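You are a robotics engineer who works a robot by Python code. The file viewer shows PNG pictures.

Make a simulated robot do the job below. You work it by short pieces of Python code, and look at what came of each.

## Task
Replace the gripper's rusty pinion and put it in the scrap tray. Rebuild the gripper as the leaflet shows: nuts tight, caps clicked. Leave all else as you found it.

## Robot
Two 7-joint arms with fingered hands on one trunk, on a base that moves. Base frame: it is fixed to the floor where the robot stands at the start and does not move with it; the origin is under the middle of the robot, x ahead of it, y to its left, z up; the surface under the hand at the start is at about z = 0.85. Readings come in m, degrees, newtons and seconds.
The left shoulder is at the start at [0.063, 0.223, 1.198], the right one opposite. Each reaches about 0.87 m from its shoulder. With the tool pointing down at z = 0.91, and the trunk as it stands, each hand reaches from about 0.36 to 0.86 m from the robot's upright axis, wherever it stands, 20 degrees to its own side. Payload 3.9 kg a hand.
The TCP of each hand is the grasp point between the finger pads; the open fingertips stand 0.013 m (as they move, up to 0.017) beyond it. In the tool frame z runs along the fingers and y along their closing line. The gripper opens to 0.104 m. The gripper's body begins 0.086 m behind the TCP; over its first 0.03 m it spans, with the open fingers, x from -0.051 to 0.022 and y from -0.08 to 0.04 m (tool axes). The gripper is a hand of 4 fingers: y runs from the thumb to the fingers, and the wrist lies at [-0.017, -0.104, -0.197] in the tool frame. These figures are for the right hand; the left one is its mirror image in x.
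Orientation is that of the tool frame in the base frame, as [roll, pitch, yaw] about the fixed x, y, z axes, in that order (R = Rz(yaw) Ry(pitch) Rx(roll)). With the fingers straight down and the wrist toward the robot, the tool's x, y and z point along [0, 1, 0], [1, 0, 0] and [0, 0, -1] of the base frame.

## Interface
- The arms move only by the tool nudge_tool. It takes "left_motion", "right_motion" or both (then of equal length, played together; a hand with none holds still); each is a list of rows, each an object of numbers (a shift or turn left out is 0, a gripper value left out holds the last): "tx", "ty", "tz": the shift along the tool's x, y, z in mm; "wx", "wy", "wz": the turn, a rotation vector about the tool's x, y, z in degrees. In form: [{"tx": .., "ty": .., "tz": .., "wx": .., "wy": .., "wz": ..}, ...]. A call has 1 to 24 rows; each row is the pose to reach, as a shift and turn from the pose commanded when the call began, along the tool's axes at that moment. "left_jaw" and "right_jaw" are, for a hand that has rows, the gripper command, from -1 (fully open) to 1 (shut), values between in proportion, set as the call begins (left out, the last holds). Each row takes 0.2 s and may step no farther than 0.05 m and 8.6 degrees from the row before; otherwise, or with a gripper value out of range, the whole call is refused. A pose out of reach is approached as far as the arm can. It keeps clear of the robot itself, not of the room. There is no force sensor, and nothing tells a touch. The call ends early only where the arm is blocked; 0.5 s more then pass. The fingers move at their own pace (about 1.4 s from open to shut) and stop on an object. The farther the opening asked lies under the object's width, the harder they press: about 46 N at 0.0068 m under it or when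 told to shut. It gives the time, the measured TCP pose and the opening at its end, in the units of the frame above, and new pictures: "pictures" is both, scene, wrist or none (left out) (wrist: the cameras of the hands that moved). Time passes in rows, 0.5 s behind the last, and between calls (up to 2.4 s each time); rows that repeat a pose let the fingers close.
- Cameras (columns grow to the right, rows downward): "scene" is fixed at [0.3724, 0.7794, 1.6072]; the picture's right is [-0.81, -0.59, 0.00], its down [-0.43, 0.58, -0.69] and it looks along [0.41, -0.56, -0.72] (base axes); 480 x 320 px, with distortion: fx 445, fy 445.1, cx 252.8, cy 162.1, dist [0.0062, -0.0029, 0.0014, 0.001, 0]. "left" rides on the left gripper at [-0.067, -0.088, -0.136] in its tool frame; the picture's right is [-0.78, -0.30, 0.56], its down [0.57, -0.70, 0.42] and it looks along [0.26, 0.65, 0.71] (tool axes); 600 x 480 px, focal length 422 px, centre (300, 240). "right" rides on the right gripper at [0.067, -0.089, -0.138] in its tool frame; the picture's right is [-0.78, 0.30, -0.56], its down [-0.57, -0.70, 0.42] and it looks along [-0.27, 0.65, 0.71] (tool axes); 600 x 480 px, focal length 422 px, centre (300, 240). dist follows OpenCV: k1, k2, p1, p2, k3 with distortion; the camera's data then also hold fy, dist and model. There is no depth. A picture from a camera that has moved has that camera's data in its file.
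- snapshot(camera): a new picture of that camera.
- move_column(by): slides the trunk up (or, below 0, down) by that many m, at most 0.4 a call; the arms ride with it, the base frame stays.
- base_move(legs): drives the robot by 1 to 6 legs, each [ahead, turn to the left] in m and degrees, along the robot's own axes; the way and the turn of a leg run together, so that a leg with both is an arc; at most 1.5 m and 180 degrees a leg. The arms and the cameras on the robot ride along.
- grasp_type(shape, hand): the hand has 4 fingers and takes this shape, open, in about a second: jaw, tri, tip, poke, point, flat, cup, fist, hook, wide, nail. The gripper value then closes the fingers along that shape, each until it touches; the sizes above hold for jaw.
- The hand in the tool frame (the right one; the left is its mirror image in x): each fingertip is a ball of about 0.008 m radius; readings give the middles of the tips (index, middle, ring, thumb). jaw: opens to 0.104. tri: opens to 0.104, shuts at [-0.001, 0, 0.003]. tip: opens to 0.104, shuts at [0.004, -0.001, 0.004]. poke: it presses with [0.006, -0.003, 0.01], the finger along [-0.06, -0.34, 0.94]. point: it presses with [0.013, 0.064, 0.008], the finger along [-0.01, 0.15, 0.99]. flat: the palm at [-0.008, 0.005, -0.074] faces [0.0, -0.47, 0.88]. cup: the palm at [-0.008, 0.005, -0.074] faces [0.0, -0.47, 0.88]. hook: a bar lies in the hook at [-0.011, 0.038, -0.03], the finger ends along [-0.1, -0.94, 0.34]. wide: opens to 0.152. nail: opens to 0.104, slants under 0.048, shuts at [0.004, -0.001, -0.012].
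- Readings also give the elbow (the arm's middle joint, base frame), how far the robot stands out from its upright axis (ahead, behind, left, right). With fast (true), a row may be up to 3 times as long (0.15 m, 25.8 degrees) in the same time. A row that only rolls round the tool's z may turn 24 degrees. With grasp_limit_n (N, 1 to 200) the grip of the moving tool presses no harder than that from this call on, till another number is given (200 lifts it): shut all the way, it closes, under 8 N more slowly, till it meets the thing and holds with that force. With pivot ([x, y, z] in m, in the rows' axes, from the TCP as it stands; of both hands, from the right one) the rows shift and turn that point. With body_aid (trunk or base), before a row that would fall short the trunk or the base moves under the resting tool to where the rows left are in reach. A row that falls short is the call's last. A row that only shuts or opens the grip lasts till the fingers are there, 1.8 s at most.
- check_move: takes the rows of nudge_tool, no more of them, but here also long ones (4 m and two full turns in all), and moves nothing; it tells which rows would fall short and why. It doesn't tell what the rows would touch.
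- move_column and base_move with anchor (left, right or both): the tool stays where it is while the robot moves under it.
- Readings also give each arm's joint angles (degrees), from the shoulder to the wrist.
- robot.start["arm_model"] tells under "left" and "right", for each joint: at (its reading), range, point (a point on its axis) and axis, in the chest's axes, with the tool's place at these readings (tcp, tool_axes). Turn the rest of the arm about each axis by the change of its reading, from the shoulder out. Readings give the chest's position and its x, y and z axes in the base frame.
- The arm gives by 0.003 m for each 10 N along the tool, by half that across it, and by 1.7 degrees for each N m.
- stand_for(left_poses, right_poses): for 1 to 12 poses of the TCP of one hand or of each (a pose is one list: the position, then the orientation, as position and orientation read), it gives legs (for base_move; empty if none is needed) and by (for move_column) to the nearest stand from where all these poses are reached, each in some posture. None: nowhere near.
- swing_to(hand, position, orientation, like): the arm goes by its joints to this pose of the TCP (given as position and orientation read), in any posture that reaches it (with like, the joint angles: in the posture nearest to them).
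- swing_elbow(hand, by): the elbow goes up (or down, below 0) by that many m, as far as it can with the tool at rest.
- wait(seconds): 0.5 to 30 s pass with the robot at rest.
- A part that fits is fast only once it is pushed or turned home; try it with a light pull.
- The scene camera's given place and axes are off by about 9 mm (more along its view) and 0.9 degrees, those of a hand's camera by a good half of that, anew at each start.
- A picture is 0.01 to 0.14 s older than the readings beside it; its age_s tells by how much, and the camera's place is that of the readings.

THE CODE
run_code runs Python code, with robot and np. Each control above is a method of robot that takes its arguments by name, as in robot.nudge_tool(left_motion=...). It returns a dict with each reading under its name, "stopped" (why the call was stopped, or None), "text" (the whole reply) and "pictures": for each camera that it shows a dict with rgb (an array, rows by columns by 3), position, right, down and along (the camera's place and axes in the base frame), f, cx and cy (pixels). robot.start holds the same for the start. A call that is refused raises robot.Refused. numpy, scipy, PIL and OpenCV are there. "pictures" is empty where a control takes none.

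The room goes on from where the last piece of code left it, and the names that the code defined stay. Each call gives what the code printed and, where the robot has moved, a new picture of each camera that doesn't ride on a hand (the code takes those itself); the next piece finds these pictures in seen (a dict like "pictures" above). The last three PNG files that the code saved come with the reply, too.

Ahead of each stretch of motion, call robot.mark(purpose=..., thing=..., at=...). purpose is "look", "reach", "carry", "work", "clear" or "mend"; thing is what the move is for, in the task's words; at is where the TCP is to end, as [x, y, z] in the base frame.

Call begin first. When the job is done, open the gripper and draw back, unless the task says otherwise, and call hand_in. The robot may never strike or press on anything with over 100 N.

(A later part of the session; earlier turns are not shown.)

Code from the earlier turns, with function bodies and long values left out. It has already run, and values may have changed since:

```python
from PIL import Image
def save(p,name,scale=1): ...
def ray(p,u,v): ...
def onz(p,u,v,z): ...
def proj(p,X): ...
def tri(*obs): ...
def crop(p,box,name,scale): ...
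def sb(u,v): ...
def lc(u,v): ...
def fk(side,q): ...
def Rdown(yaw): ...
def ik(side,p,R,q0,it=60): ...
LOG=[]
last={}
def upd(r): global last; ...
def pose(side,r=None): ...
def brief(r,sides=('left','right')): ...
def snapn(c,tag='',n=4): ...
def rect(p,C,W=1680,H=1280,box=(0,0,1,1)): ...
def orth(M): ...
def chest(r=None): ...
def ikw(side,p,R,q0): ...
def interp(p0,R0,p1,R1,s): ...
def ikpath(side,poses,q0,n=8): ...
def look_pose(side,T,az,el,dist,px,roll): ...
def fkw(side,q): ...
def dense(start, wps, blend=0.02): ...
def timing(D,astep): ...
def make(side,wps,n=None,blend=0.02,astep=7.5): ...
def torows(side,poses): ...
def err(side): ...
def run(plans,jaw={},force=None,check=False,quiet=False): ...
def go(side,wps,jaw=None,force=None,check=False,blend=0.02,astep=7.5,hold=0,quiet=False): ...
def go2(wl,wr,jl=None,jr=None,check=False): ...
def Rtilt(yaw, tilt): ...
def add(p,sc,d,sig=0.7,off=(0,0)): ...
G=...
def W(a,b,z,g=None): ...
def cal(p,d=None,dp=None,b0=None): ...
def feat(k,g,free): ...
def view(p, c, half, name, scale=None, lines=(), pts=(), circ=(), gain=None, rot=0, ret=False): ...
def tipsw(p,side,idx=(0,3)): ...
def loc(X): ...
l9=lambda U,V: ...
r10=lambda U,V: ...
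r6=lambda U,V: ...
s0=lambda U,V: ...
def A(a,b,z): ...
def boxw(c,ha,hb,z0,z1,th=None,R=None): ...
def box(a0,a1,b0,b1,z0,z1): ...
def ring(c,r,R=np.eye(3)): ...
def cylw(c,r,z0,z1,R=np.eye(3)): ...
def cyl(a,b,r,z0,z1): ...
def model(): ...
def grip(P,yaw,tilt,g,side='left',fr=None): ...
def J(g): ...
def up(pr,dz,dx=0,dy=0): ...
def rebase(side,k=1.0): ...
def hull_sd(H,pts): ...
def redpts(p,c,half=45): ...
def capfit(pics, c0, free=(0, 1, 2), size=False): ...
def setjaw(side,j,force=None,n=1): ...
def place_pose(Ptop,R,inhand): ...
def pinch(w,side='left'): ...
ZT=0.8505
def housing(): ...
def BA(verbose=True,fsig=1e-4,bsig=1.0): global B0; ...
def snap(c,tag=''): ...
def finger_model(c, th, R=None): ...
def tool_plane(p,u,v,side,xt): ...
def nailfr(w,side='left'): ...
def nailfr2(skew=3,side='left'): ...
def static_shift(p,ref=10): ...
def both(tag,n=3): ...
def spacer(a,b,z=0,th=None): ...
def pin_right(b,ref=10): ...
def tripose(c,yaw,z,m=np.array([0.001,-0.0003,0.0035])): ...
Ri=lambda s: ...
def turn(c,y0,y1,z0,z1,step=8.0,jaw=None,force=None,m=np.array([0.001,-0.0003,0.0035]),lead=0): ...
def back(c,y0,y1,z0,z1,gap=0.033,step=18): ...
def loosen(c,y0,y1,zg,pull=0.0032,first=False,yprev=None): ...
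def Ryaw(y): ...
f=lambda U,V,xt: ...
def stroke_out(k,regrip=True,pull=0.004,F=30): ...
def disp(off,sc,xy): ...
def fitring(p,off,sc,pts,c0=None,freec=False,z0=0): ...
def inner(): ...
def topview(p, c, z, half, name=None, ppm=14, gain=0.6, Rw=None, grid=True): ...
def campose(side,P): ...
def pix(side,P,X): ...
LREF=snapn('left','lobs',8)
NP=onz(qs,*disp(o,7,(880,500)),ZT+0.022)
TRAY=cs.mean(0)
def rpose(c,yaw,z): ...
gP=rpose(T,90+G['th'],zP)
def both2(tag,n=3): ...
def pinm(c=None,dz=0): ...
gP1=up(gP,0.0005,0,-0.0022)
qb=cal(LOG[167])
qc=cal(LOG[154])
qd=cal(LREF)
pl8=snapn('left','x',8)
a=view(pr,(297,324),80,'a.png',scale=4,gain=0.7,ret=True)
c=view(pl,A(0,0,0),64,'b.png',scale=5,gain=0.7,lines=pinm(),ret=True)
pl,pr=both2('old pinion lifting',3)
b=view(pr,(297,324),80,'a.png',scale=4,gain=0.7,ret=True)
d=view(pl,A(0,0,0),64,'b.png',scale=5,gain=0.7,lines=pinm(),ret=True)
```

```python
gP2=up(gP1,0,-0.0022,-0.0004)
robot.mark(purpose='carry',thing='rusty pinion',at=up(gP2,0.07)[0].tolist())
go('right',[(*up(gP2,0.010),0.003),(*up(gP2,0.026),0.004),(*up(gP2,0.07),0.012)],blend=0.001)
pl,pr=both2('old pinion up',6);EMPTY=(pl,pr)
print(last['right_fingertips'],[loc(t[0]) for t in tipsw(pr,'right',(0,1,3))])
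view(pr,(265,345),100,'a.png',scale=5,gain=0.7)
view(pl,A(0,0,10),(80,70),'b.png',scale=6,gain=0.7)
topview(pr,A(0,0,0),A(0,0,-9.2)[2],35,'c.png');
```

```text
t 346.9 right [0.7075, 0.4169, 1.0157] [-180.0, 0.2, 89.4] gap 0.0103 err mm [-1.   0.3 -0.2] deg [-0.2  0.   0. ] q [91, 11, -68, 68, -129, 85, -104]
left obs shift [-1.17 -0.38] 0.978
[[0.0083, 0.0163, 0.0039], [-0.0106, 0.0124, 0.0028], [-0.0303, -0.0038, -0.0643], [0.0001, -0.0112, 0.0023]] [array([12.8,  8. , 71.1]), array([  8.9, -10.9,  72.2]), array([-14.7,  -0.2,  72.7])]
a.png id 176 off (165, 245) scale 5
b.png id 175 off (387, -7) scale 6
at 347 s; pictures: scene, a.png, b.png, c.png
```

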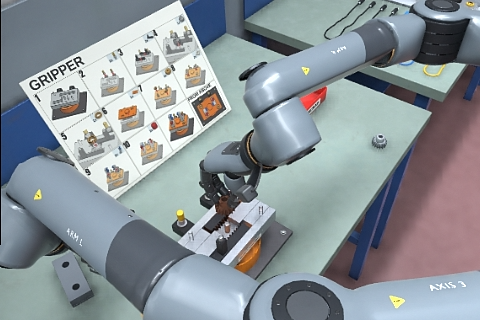

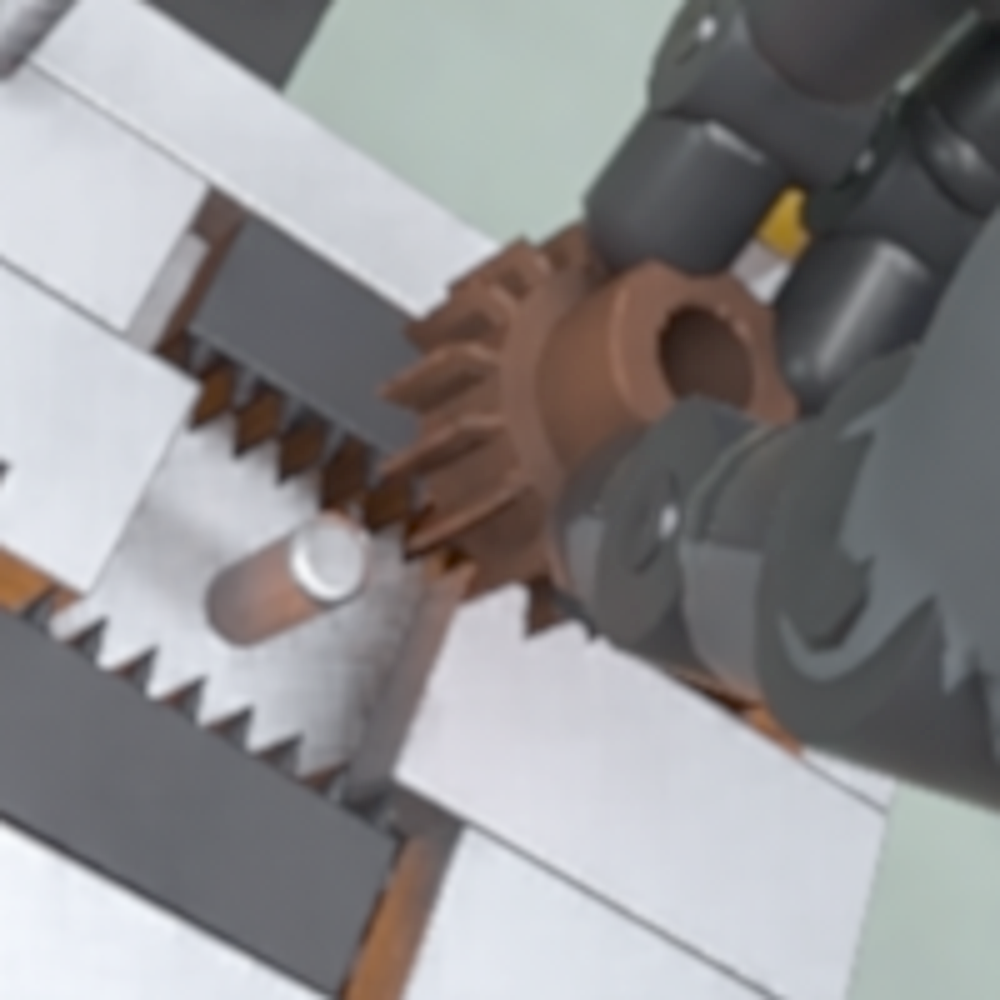

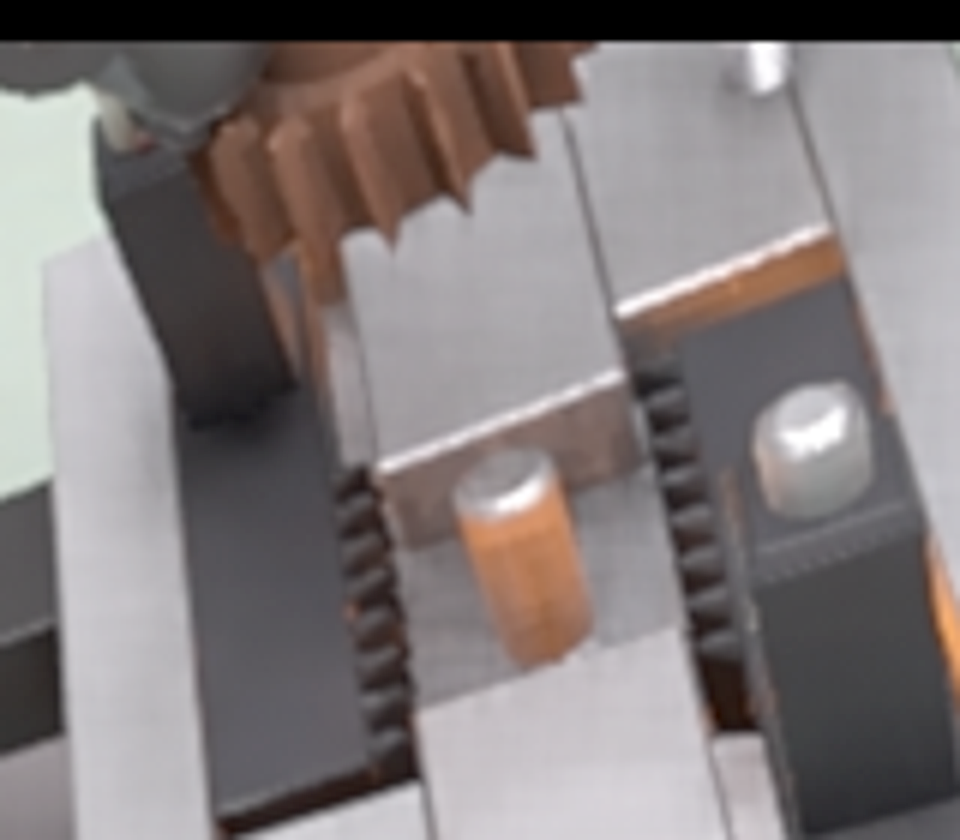

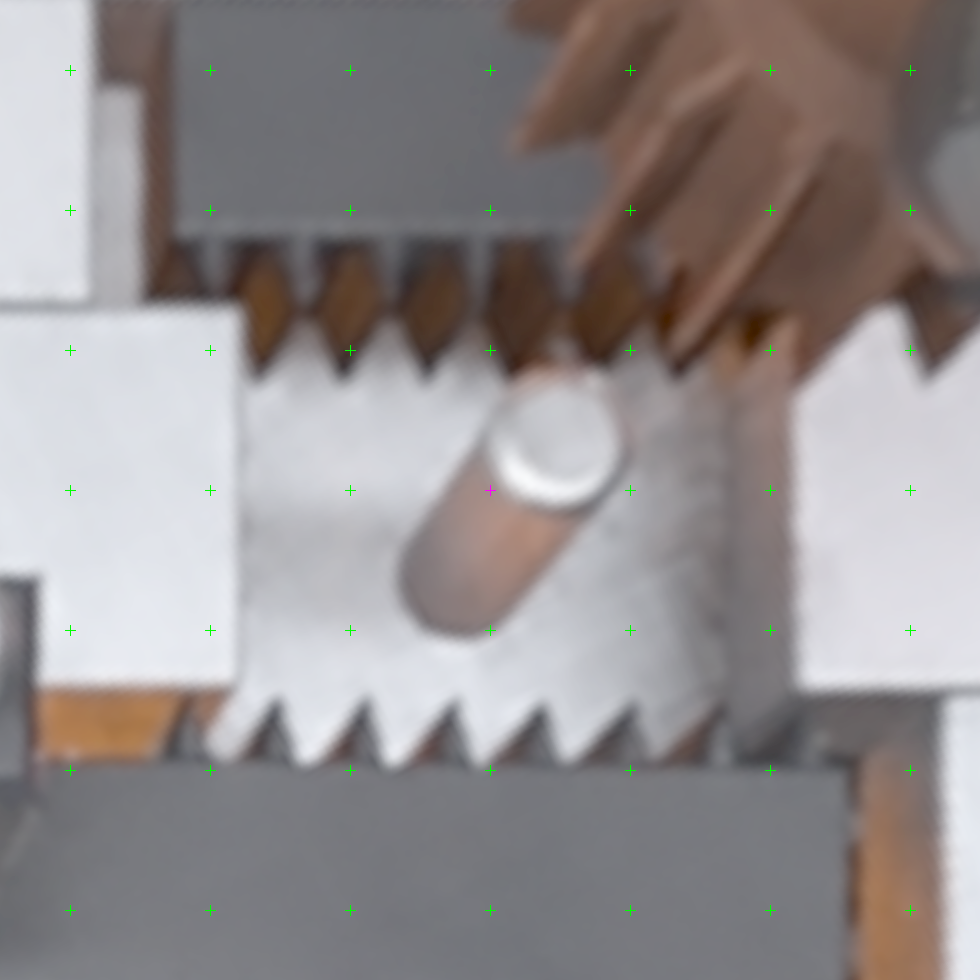

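```python
gT=rpose(TRAY,80,0.8805);print(gT[0])
wps=[(np.array([0.745,0.25,1.02]),Rdown(87),0.035),(*up(gT,0.075),0.035,0.03),(*up(gT,0.012),0.015)]
go('right',wps,check=True,blend=0.05)
robot.mark(purpose='carry',thing='rusty pinion',at=gT[0].tolist())
go('right',wps,blend=0.05)
pr=snapn('right','tray',3);sc=snapn('scene','tray',3)
print(last['right_fingertips'])
view(pr,(300,240),(300,240),'a.png',scale=2)
view(sc,(300,100),(50,40),'b.png',scale=10)
```

```text
[ 0.8469 -0.0474  0.884 ]
[19] every row is in reach
right fingertips at the last pose, as now bent (base frame): [[0.863, -0.042, 0.892], [0.856, -0.061, 0.894], [0.837, -0.076, 0.961], [0.835, -0.046, 0.894]]
t 351.2 right [0.8469, -0.0472, 0.8955] [179.8, 0.3, 80.2] gap 0.0099 err mm [-0.   0.2 -0.5] deg [-0.3 -0.1  0.2] q [62, 62, -67, 74, -120, 51, -134]
[[0.0083, 0.0163, 0.0039], [-0.0106, 0.0124, 0.0028], [-0.0303, -0.0038, -0.0643], [-0.0012, -0.0112, 0.0024]]
a.png id 177 off (0, 0) scale 2
b.png id 178 off (250, 60) scale 10
at 351 s; pictures: scene, a.png, b.png
```

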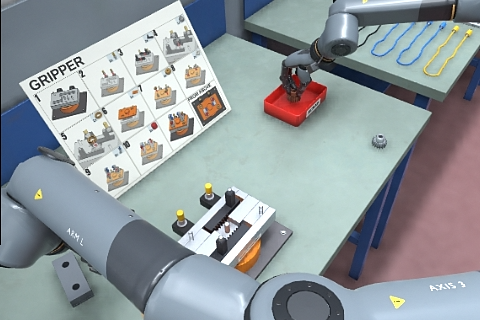

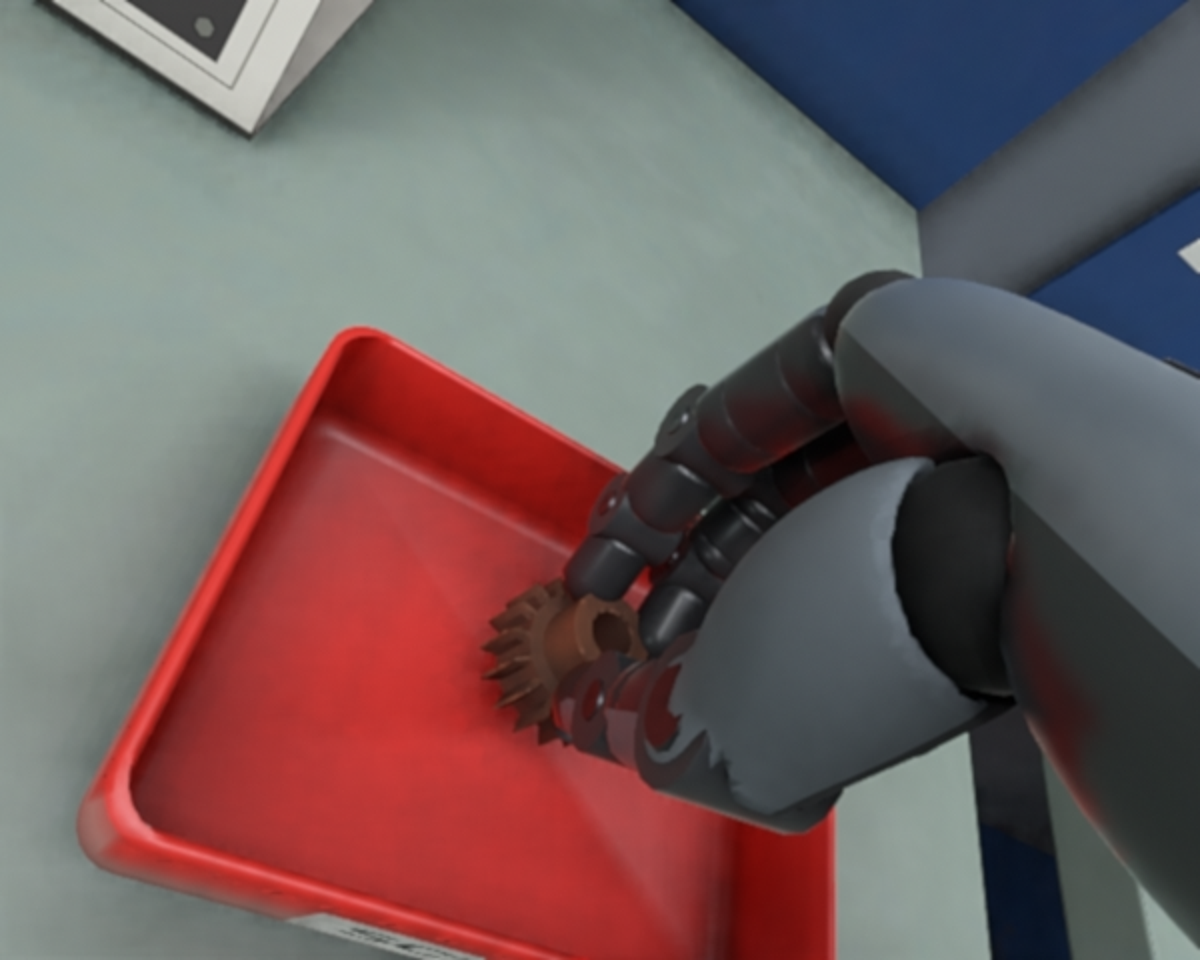

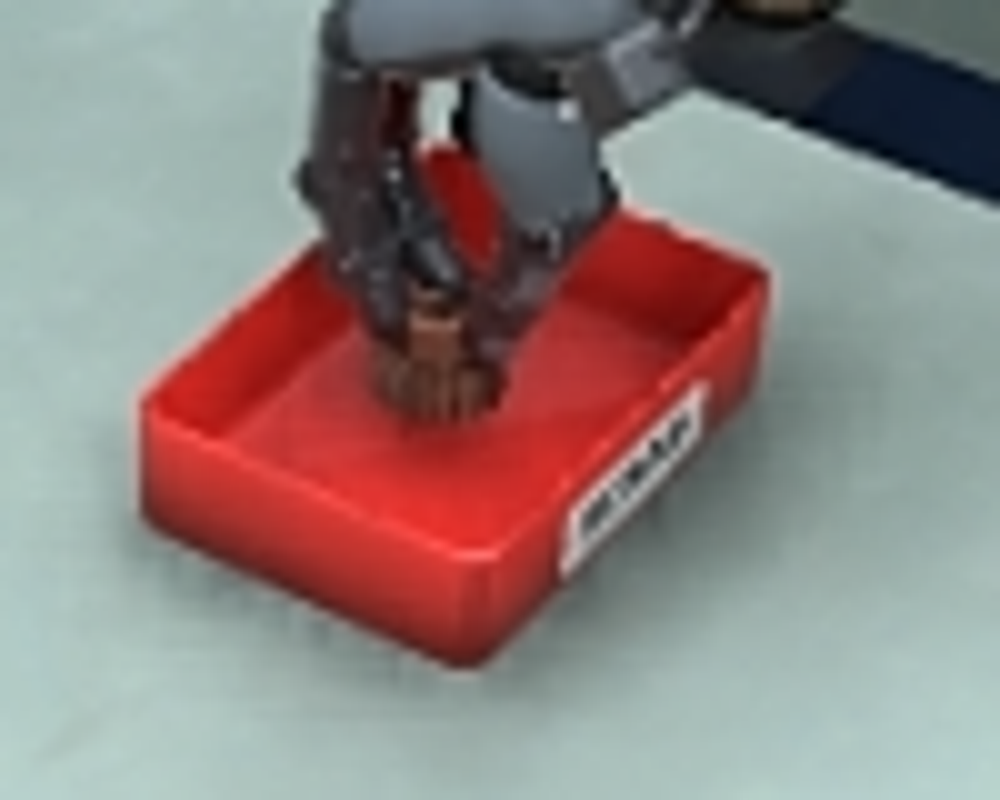

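```python
go('right',[(*up(gT,-0.001),0.005)])
robot.mark(purpose='clear',thing='rusty pinion',at=up(gT,0.06)[0].tolist())
setjaw('right',J(0.030),n=2)
pt=snapn('right','tray released',2)
gN=rpose(NP,90,ZT+0.0215)
robot.mark(purpose='reach',thing='new pinion',at=gN[0].tolist())
go('right',[(*up(gT,0.06),0.015,0.02),(np.array([0.70,-0.04,0.95]),Rdown(87),0.035),(*up(gN,0.06),0.03)],blend=0.03)
pr=snapn('right','new pinion above',8);sc=snapn('scene','tray',3)
print(last['right_fingertips'])
a=view(pt,(290,330),80,'a.png',scale=4,gain=0.7,ret=True);b=view(sc,(295,100),40,'b.png',scale=8,ret=True)
Image.fromarray(np.hstack([a,b])).save('b.png')
view(pr,NP,80,'a.png',scale=6,gain=0.8)
topview(pr,NP,ZT+0.011,30,'c.png',ppm=16,Rw=np.eye(3));
```

```text
t 352.2 right [0.8479, -0.0487, 0.8835] [179.7, 0.3, 80.2] gap 0.0095 err mm [ 1.  -1.3  0.5] deg [-0.3 -0.2  0.2] q [62, 62, -68, 74, -121, 50, -134]
t 353.9 right [0.8478, -0.0485, 0.884] [179.7, 0.3, 80.2] gap 0.0309 err mm [ 0.9 -1.1  1. ] deg [-0.3 -0.2  0.2] q [62, 62, -68, 74, -121, 50, -134]
  tips [0.0095, 0.0225, 0.0035] [-0.0003, -0.0241, 0.0022]
t 357.0 right [0.5974, -0.0354, 0.9363] [-179.9, 0.2, 89.8] gap 0.0309 err mm [-2.2  1.2  0.8] deg [-0.2  0.1 -0.2] q [51, 104, -64, 134, -123, 48, -116]
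[[0.0095, 0.0225, 0.0035], [-0.0094, 0.0216, 0.0036], [-0.0305, -0.0069, -0.0535], [-0.0003, -0.0241, 0.0022]]
a.png id 179 off (210, 250) scale 4
b.png id 181 off (255, 60) scale 8
a.png id 180 off (161, 275) scale 6
at 357 s; pictures: scene, b.png, a.png, c.png
```

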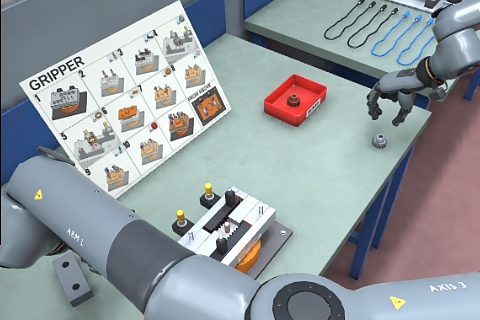

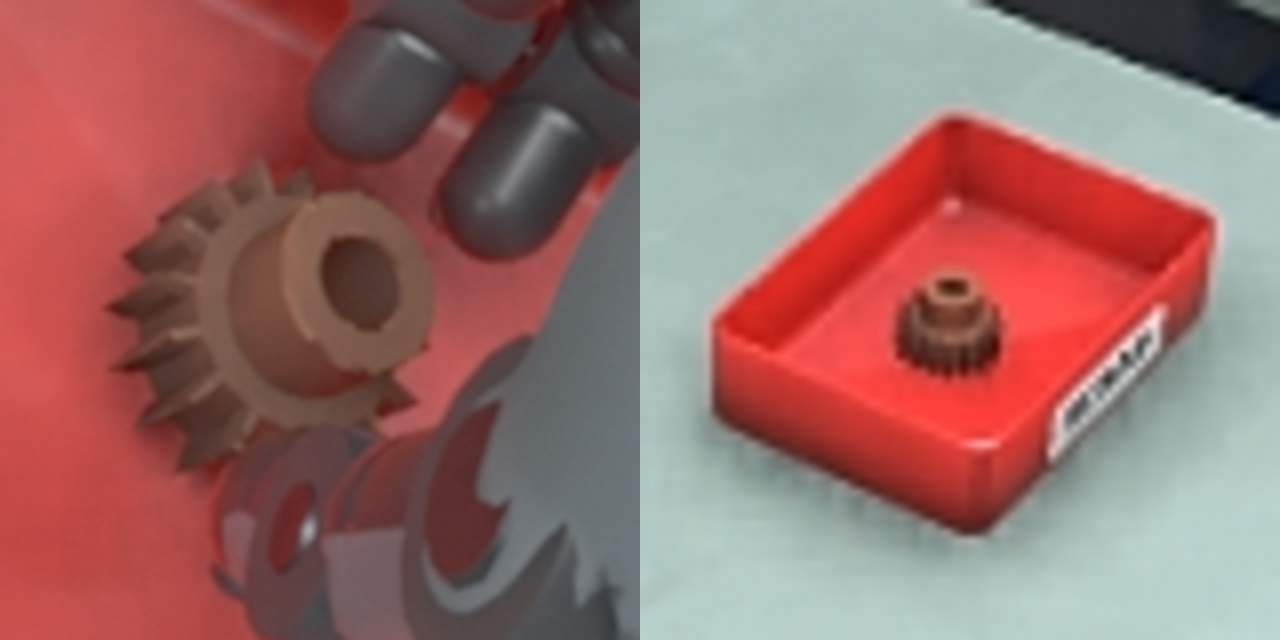

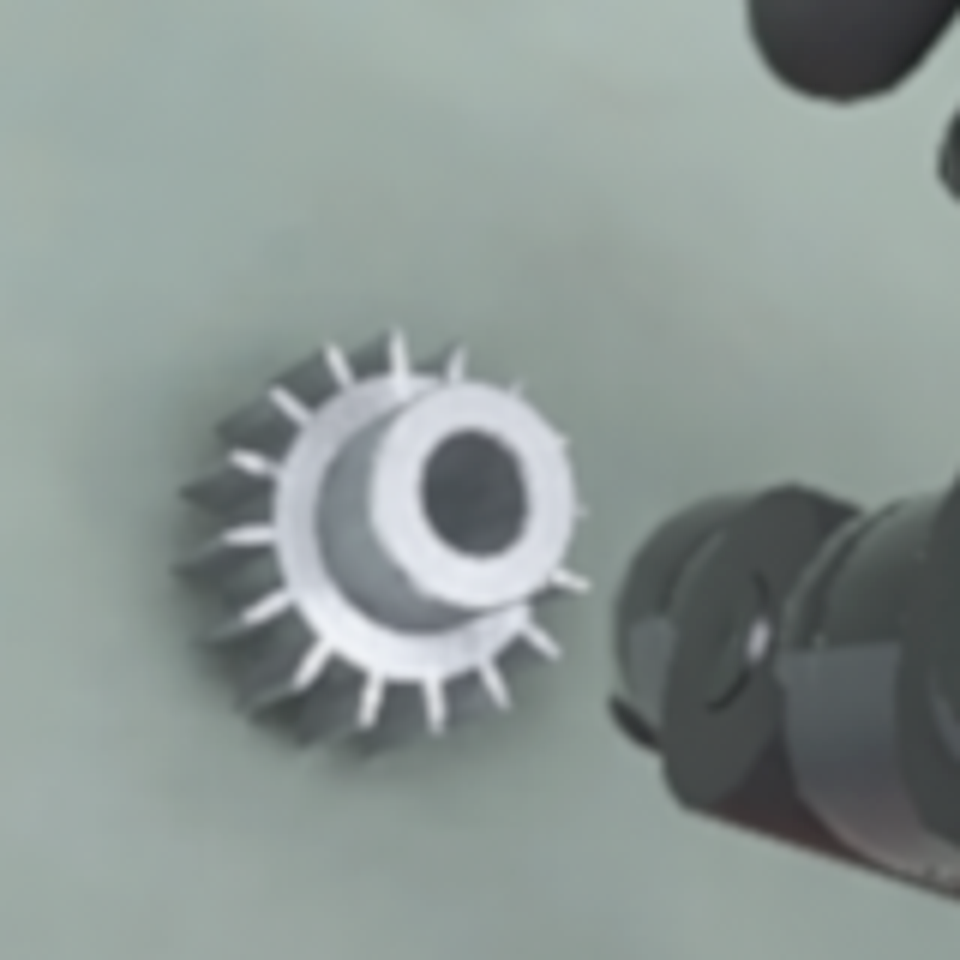

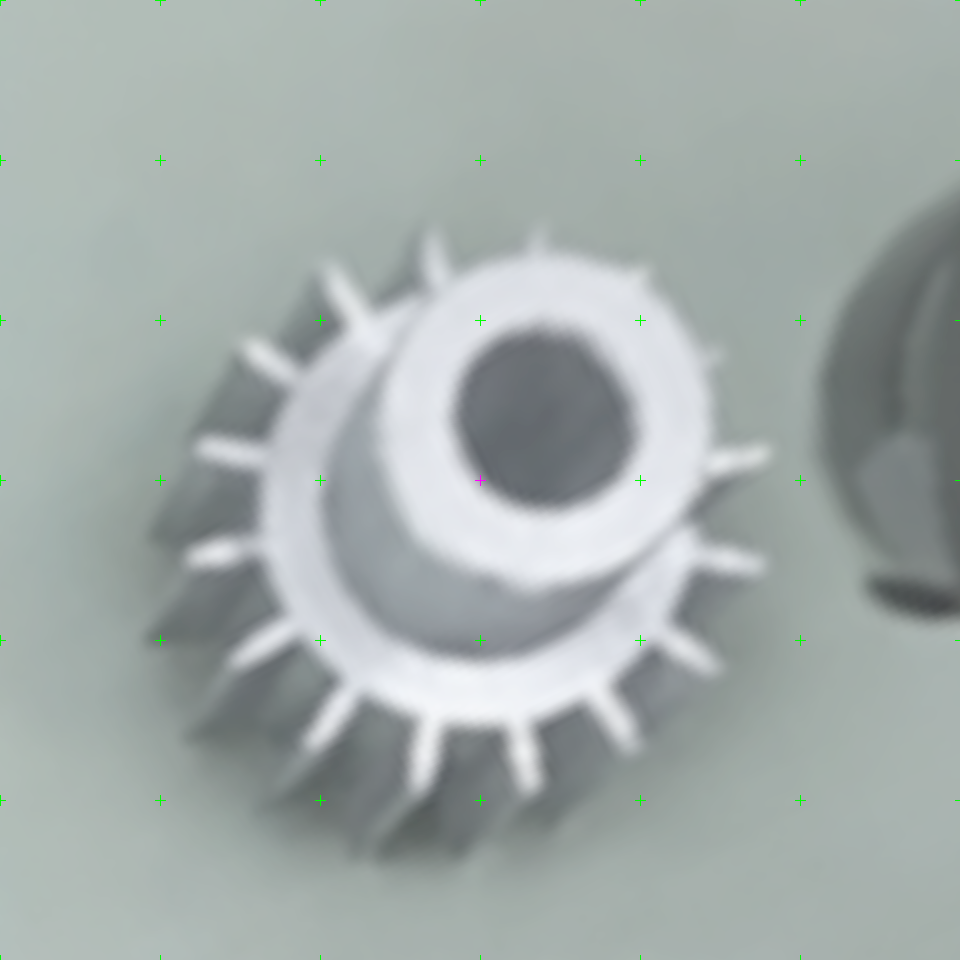

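```python
MP=np.array([-0.0015,0.0018,0.0035])
NPc=np.array([0.5978,-0.0382,0])
e=err('right')[0]/1000
gN=rpose(NPc[:2]-e[:2],100.8,ZT+0.021);print(gN[0])
go('right',[(*up(gN,0.02),0.012),(*gN,0.005)],blend=0.003,check=True)
robot.mark(purpose='reach',thing='new pinion',at=gN[0].tolist())
go('right',[(*up(gN,0.02),0.012),(*gN,0.005)],blend=0.003)
pr=snapn('right','new pinion open',4);sc=snapn('scene','new',4)
print(last['right_fingertips'],[(t[0]-NPc).round(4) for t in tipsw(pr,'right',(0,1,3))])
def pinw(c,zb): return [ring([c[0],c[1],zb+0.0242],10.1),ring([c[0],c[1],zb+0.0242],5.5),ring([c[0],c[1],zb+0.012],13.7)]
view(pr,(297,324),80,'a.png',scale=6,gain=0.7,lines=pinw(NPc,ZT),circ=tipsw(pr,'right',(0,1,3)))
view(sc,NP,25,'b.png',scale=20,gain=0.7)
```

```text
[ 0.5979 -0.0383  0.875 ]
[9] every row is in reach
right fingertips at the last pose, as now bent (base frame): [[0.618, -0.025, 0.872], [0.621, -0.045, 0.872], [0.596, -0.069, 0.93], [0.574, -0.043, 0.873]]
t 359.1 right [0.5981, -0.0388, 0.8766] [180.0, 0.0, 100.5] gap 0.0309 err mm [ 0.2 -0.5  1.6] deg [-0.   0.  -0.3] q [45, 99, -68, 128, -130, 36, -125]
[[0.0095, 0.0225, 0.0035], [-0.0094, 0.0216, 0.0036], [-0.0305, -0.0069, -0.0535], [-0.0003, -0.0241, 0.0022]] [array([0.0207, 0.0128, 0.8731]), array([ 0.0233, -0.0059,  0.873 ]), array([-0.0233, -0.0053,  0.8744])]
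a.png id 182 off (217, 244) scale 6
b.png id 183 off (356, 112) scale 20
at 359 s; pictures: scene, a.png, b.png
```

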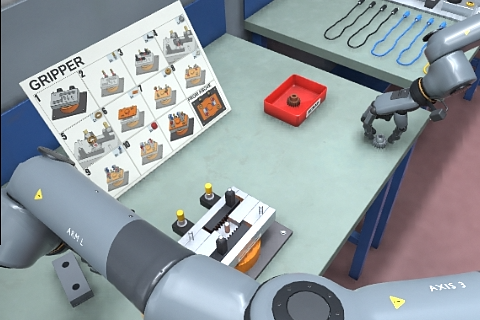

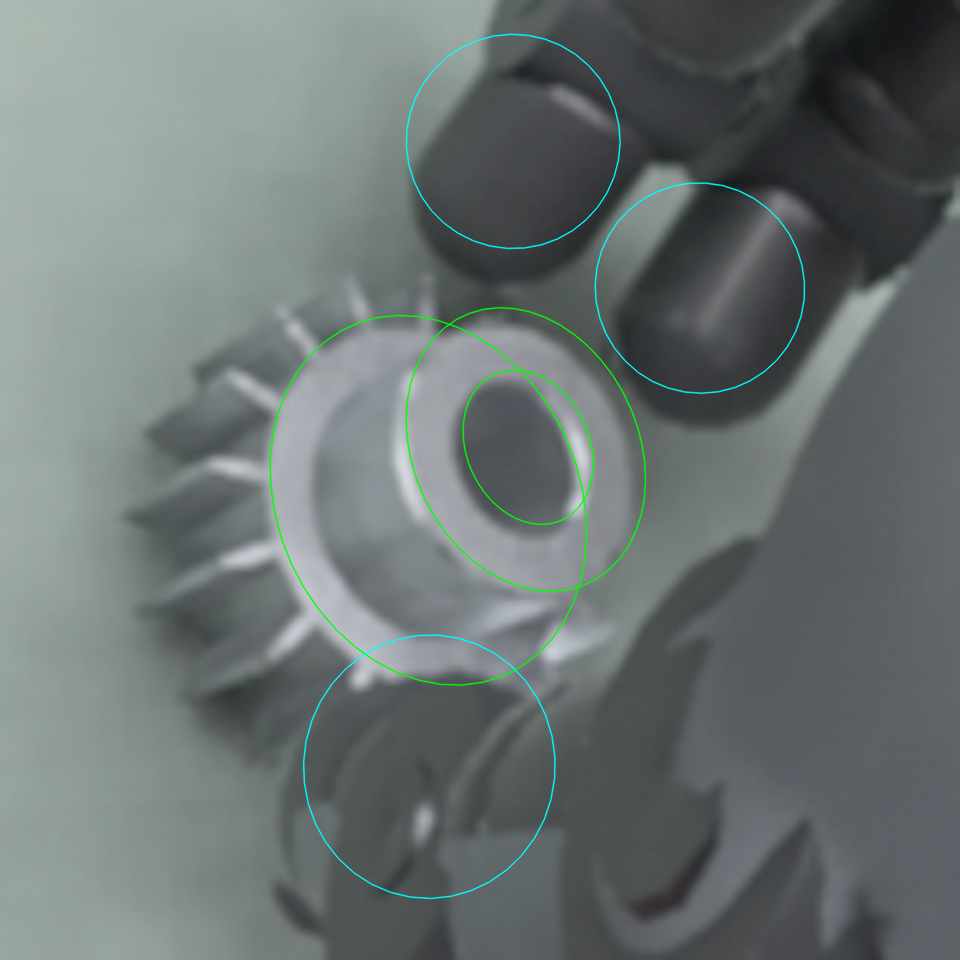

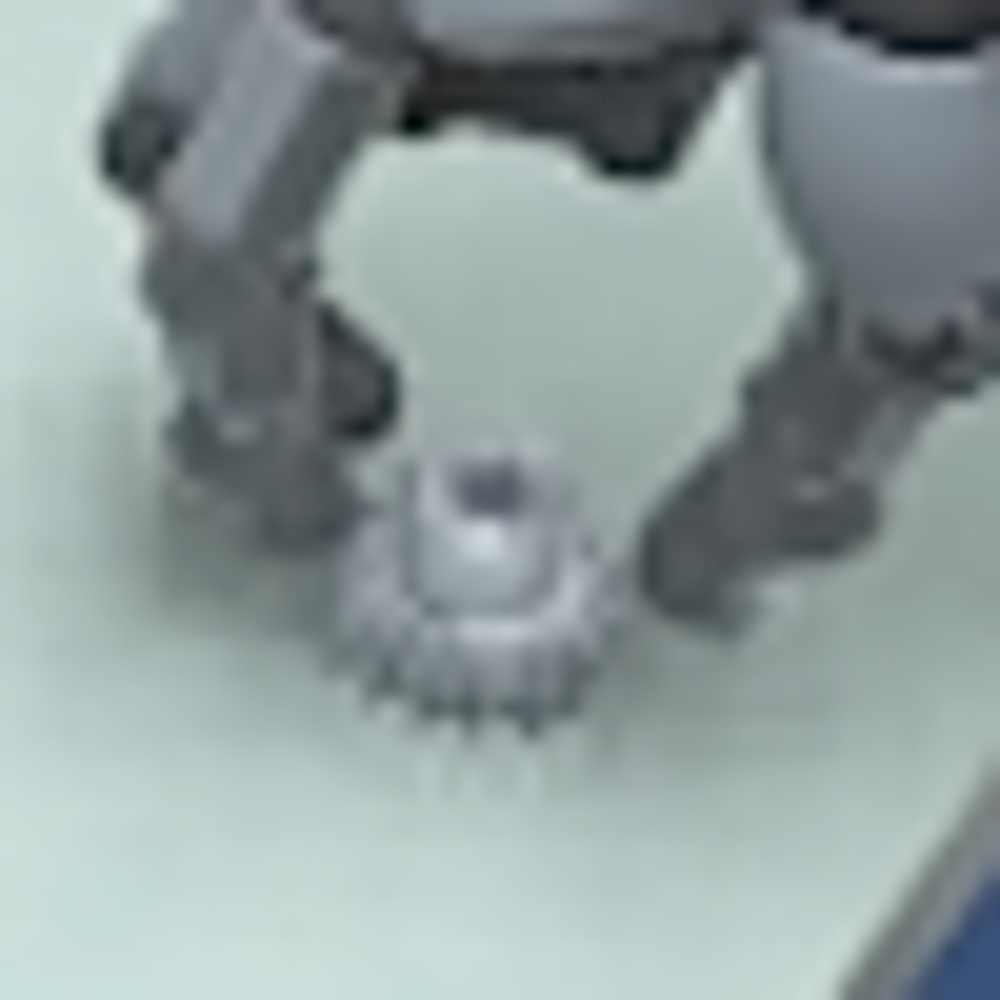

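```python
gN1=(gN[0]+gN[1]@[0.0017,0.0003,0.0013],gN[1])
go('right',[(*gN1,0.003)])
p0=snapn('right','new pinion open2',3)
setjaw('right',1,force=14,n=3)
p1=snapn('right','new pinion closed',4)
print(last['right_fingertips'])
a=view(p0,(290,324),80,'a.png',scale=4,gain=0.7,ret=True);b=view(p1,(290,324),80,'b.png',scale=4,gain=0.7,ret=True)
Image.fromarray(np.hstack([a,b])).save('a.png')
```

```text
t 359.7 right [0.5984, -0.0369, 0.874] [-179.9, 0.0, 100.4] gap 0.0309 err mm [ 0.5 -0.3  0.3] deg [-0.   0.1 -0.4] q [45, 99, -68, 128, -130, 36, -124]
t 361.0 right [0.5972, -0.0373, 0.8755] [179.9, 0.0, 100.5] gap 0.0196 err mm [-0.7 -0.7  1.8] deg [ 0.  -0.1 -0.3] q [45, 99, -68, 128, -130, 36, -124]
  tips [0.0081, 0.0171, 0.0039] [0.0001, -0.0159, 0.0024]
[[0.0081, 0.0171, 0.0039], [-0.0107, 0.0163, 0.0031], [-0.0303, -0.0064, -0.0587], [0.0001, -0.0159, 0.0024]]
a.png id 184 off (210, 244) scale 4
b.png id 185 off (210, 244) scale 4
at 361 s; pictures: scene, a.png
```

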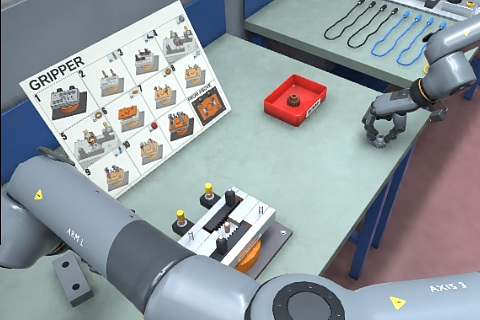

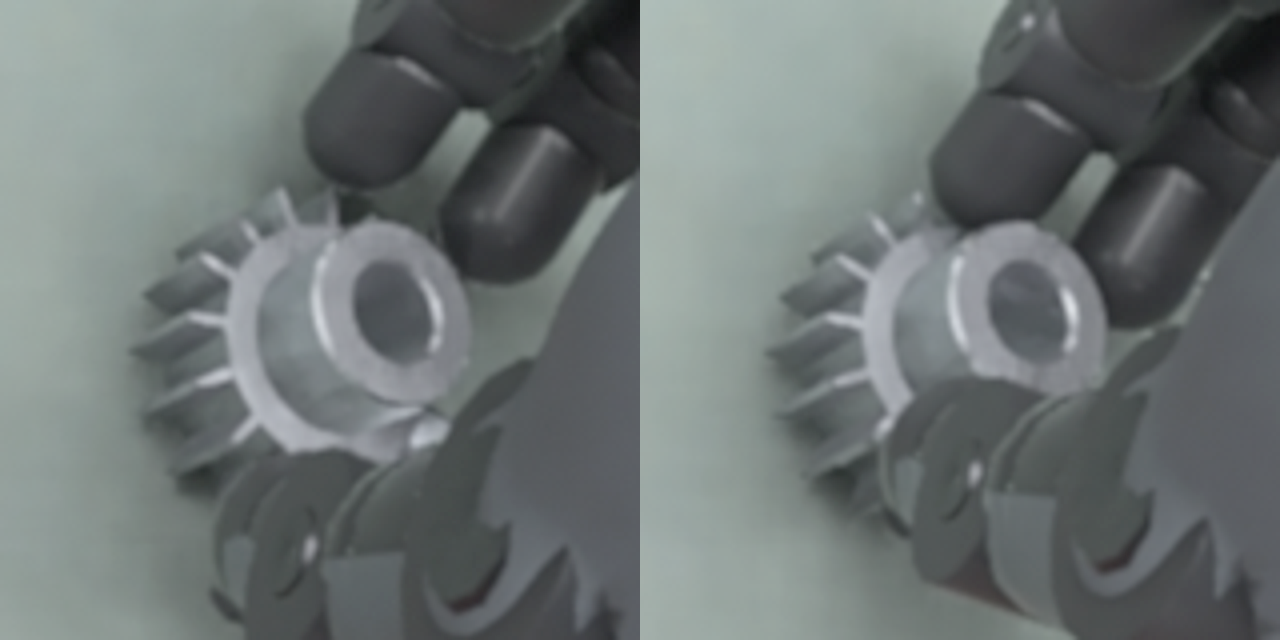

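```python
robot.mark(purpose='carry',thing='new pinion',at=up(gN1,0.03)[0].tolist())
go('right',[(*up(gN1,0.006),0.003),(*up(gN1,0.03),0.008)],blend=0.001)
p2=snapn('right','new pinion lifted',4)
print(last['right_fingertips'])
b=view(p2,(290,324),80,'b.png',scale=4,gain=0.7,ret=True);a=view(p1,(290,324),80,'b.png',scale=4,gain=0.7,ret=True)
Image.fromarray(np.hstack([a,b])).save('a.png')
```

```text
t 362.7 right [0.5984, -0.0371, 0.9057] [180.0, 0.0, 100.5] gap 0.0182 err mm [ 0.5 -0.5  2. ] deg [-0.   0.  -0.3] q [47, 103, -67, 130, -123, 36, -129]
[[0.0081, 0.0171, 0.0039], [-0.0108, 0.0159, 0.0043], [-0.0297, -0.0051, -0.0624], [-0.0004, -0.015, 0.0019]]
b.png id 186 off (210, 244) scale 4
b.png id 185 off (210, 244) scale 4
at 363 s; pictures: scene, a.png
```

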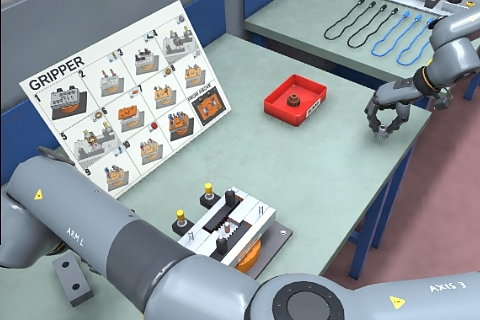

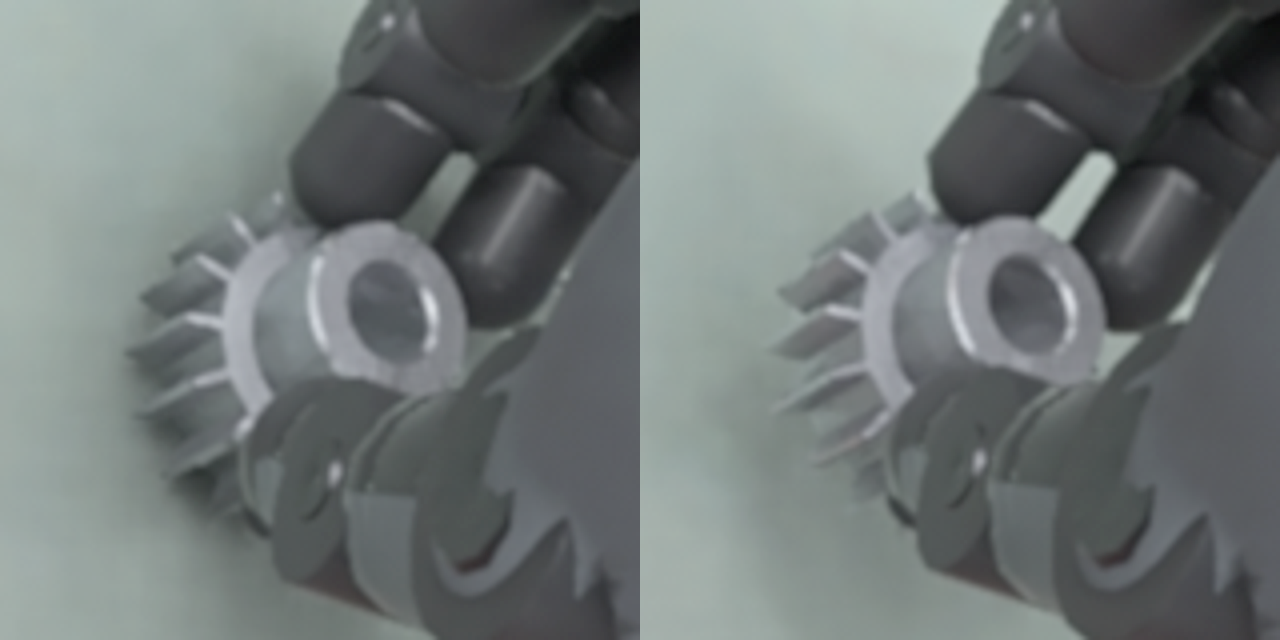

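```python
MP=np.array([-0.0013,0.002,0.0035])
cP=A(0,-1.5,0)
hov=rpose(cP,89.6,G['zc']+0.028);print(hov[0])
wps=[(np.array([0.61,0.03,0.985]),Rdown(98),0.03),(np.array([0.685,0.31,1.025]),Rdown(91),0.035),(*up(hov,0.05),0.025,0.02),(*up(hov,0.012),0.012,0.003),(*hov,0.006)]
go('right',wps,check=True,blend=0.05)
robot.mark(purpose='carry',thing='new pinion',at=hov[0].tolist())
go('right',wps,blend=0.05)
pl,pr=both2('new pinion hover',6)
print(last['right_fingertips'])
view(pr,(280,335),80,'a.png',scale=6,gain=0.7)
view(pl,A(0,0,12),62,'b.png',scale=8,gain=0.7,lines=cyl(0,0,4.7,-20,1))
```

```text
[0.709  0.417  0.9722]
[22] every row is in reach
right fingertips at the last pose, as now bent (base frame): [[0.725, 0.425, 0.968], [0.724, 0.406, 0.968], [0.703, 0.387, 1.035], [0.693, 0.417, 0.97]]
t 367.4 right [0.7078, 0.4188, 0.9717] [179.9, 0.1, 89.7] gap 0.0169 err mm [-1.2  1.8 -0.5] deg [-0.1 -0.1  0.1] q [87, 9, -70, 67, -132, 82, -103]
left obs shift [-1.01 -0.25] 0.988
[[0.0082, 0.0176, 0.004], [-0.0111, 0.0126, 0.0016], [-0.0297, -0.0051, -0.0624], [-0.0003, -0.0141, 0.0012]]
a.png id 188 off (200, 255) scale 6
b.png id 187 off (405, -1) scale 8
at 367 s; pictures: scene, a.png, b.png
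```

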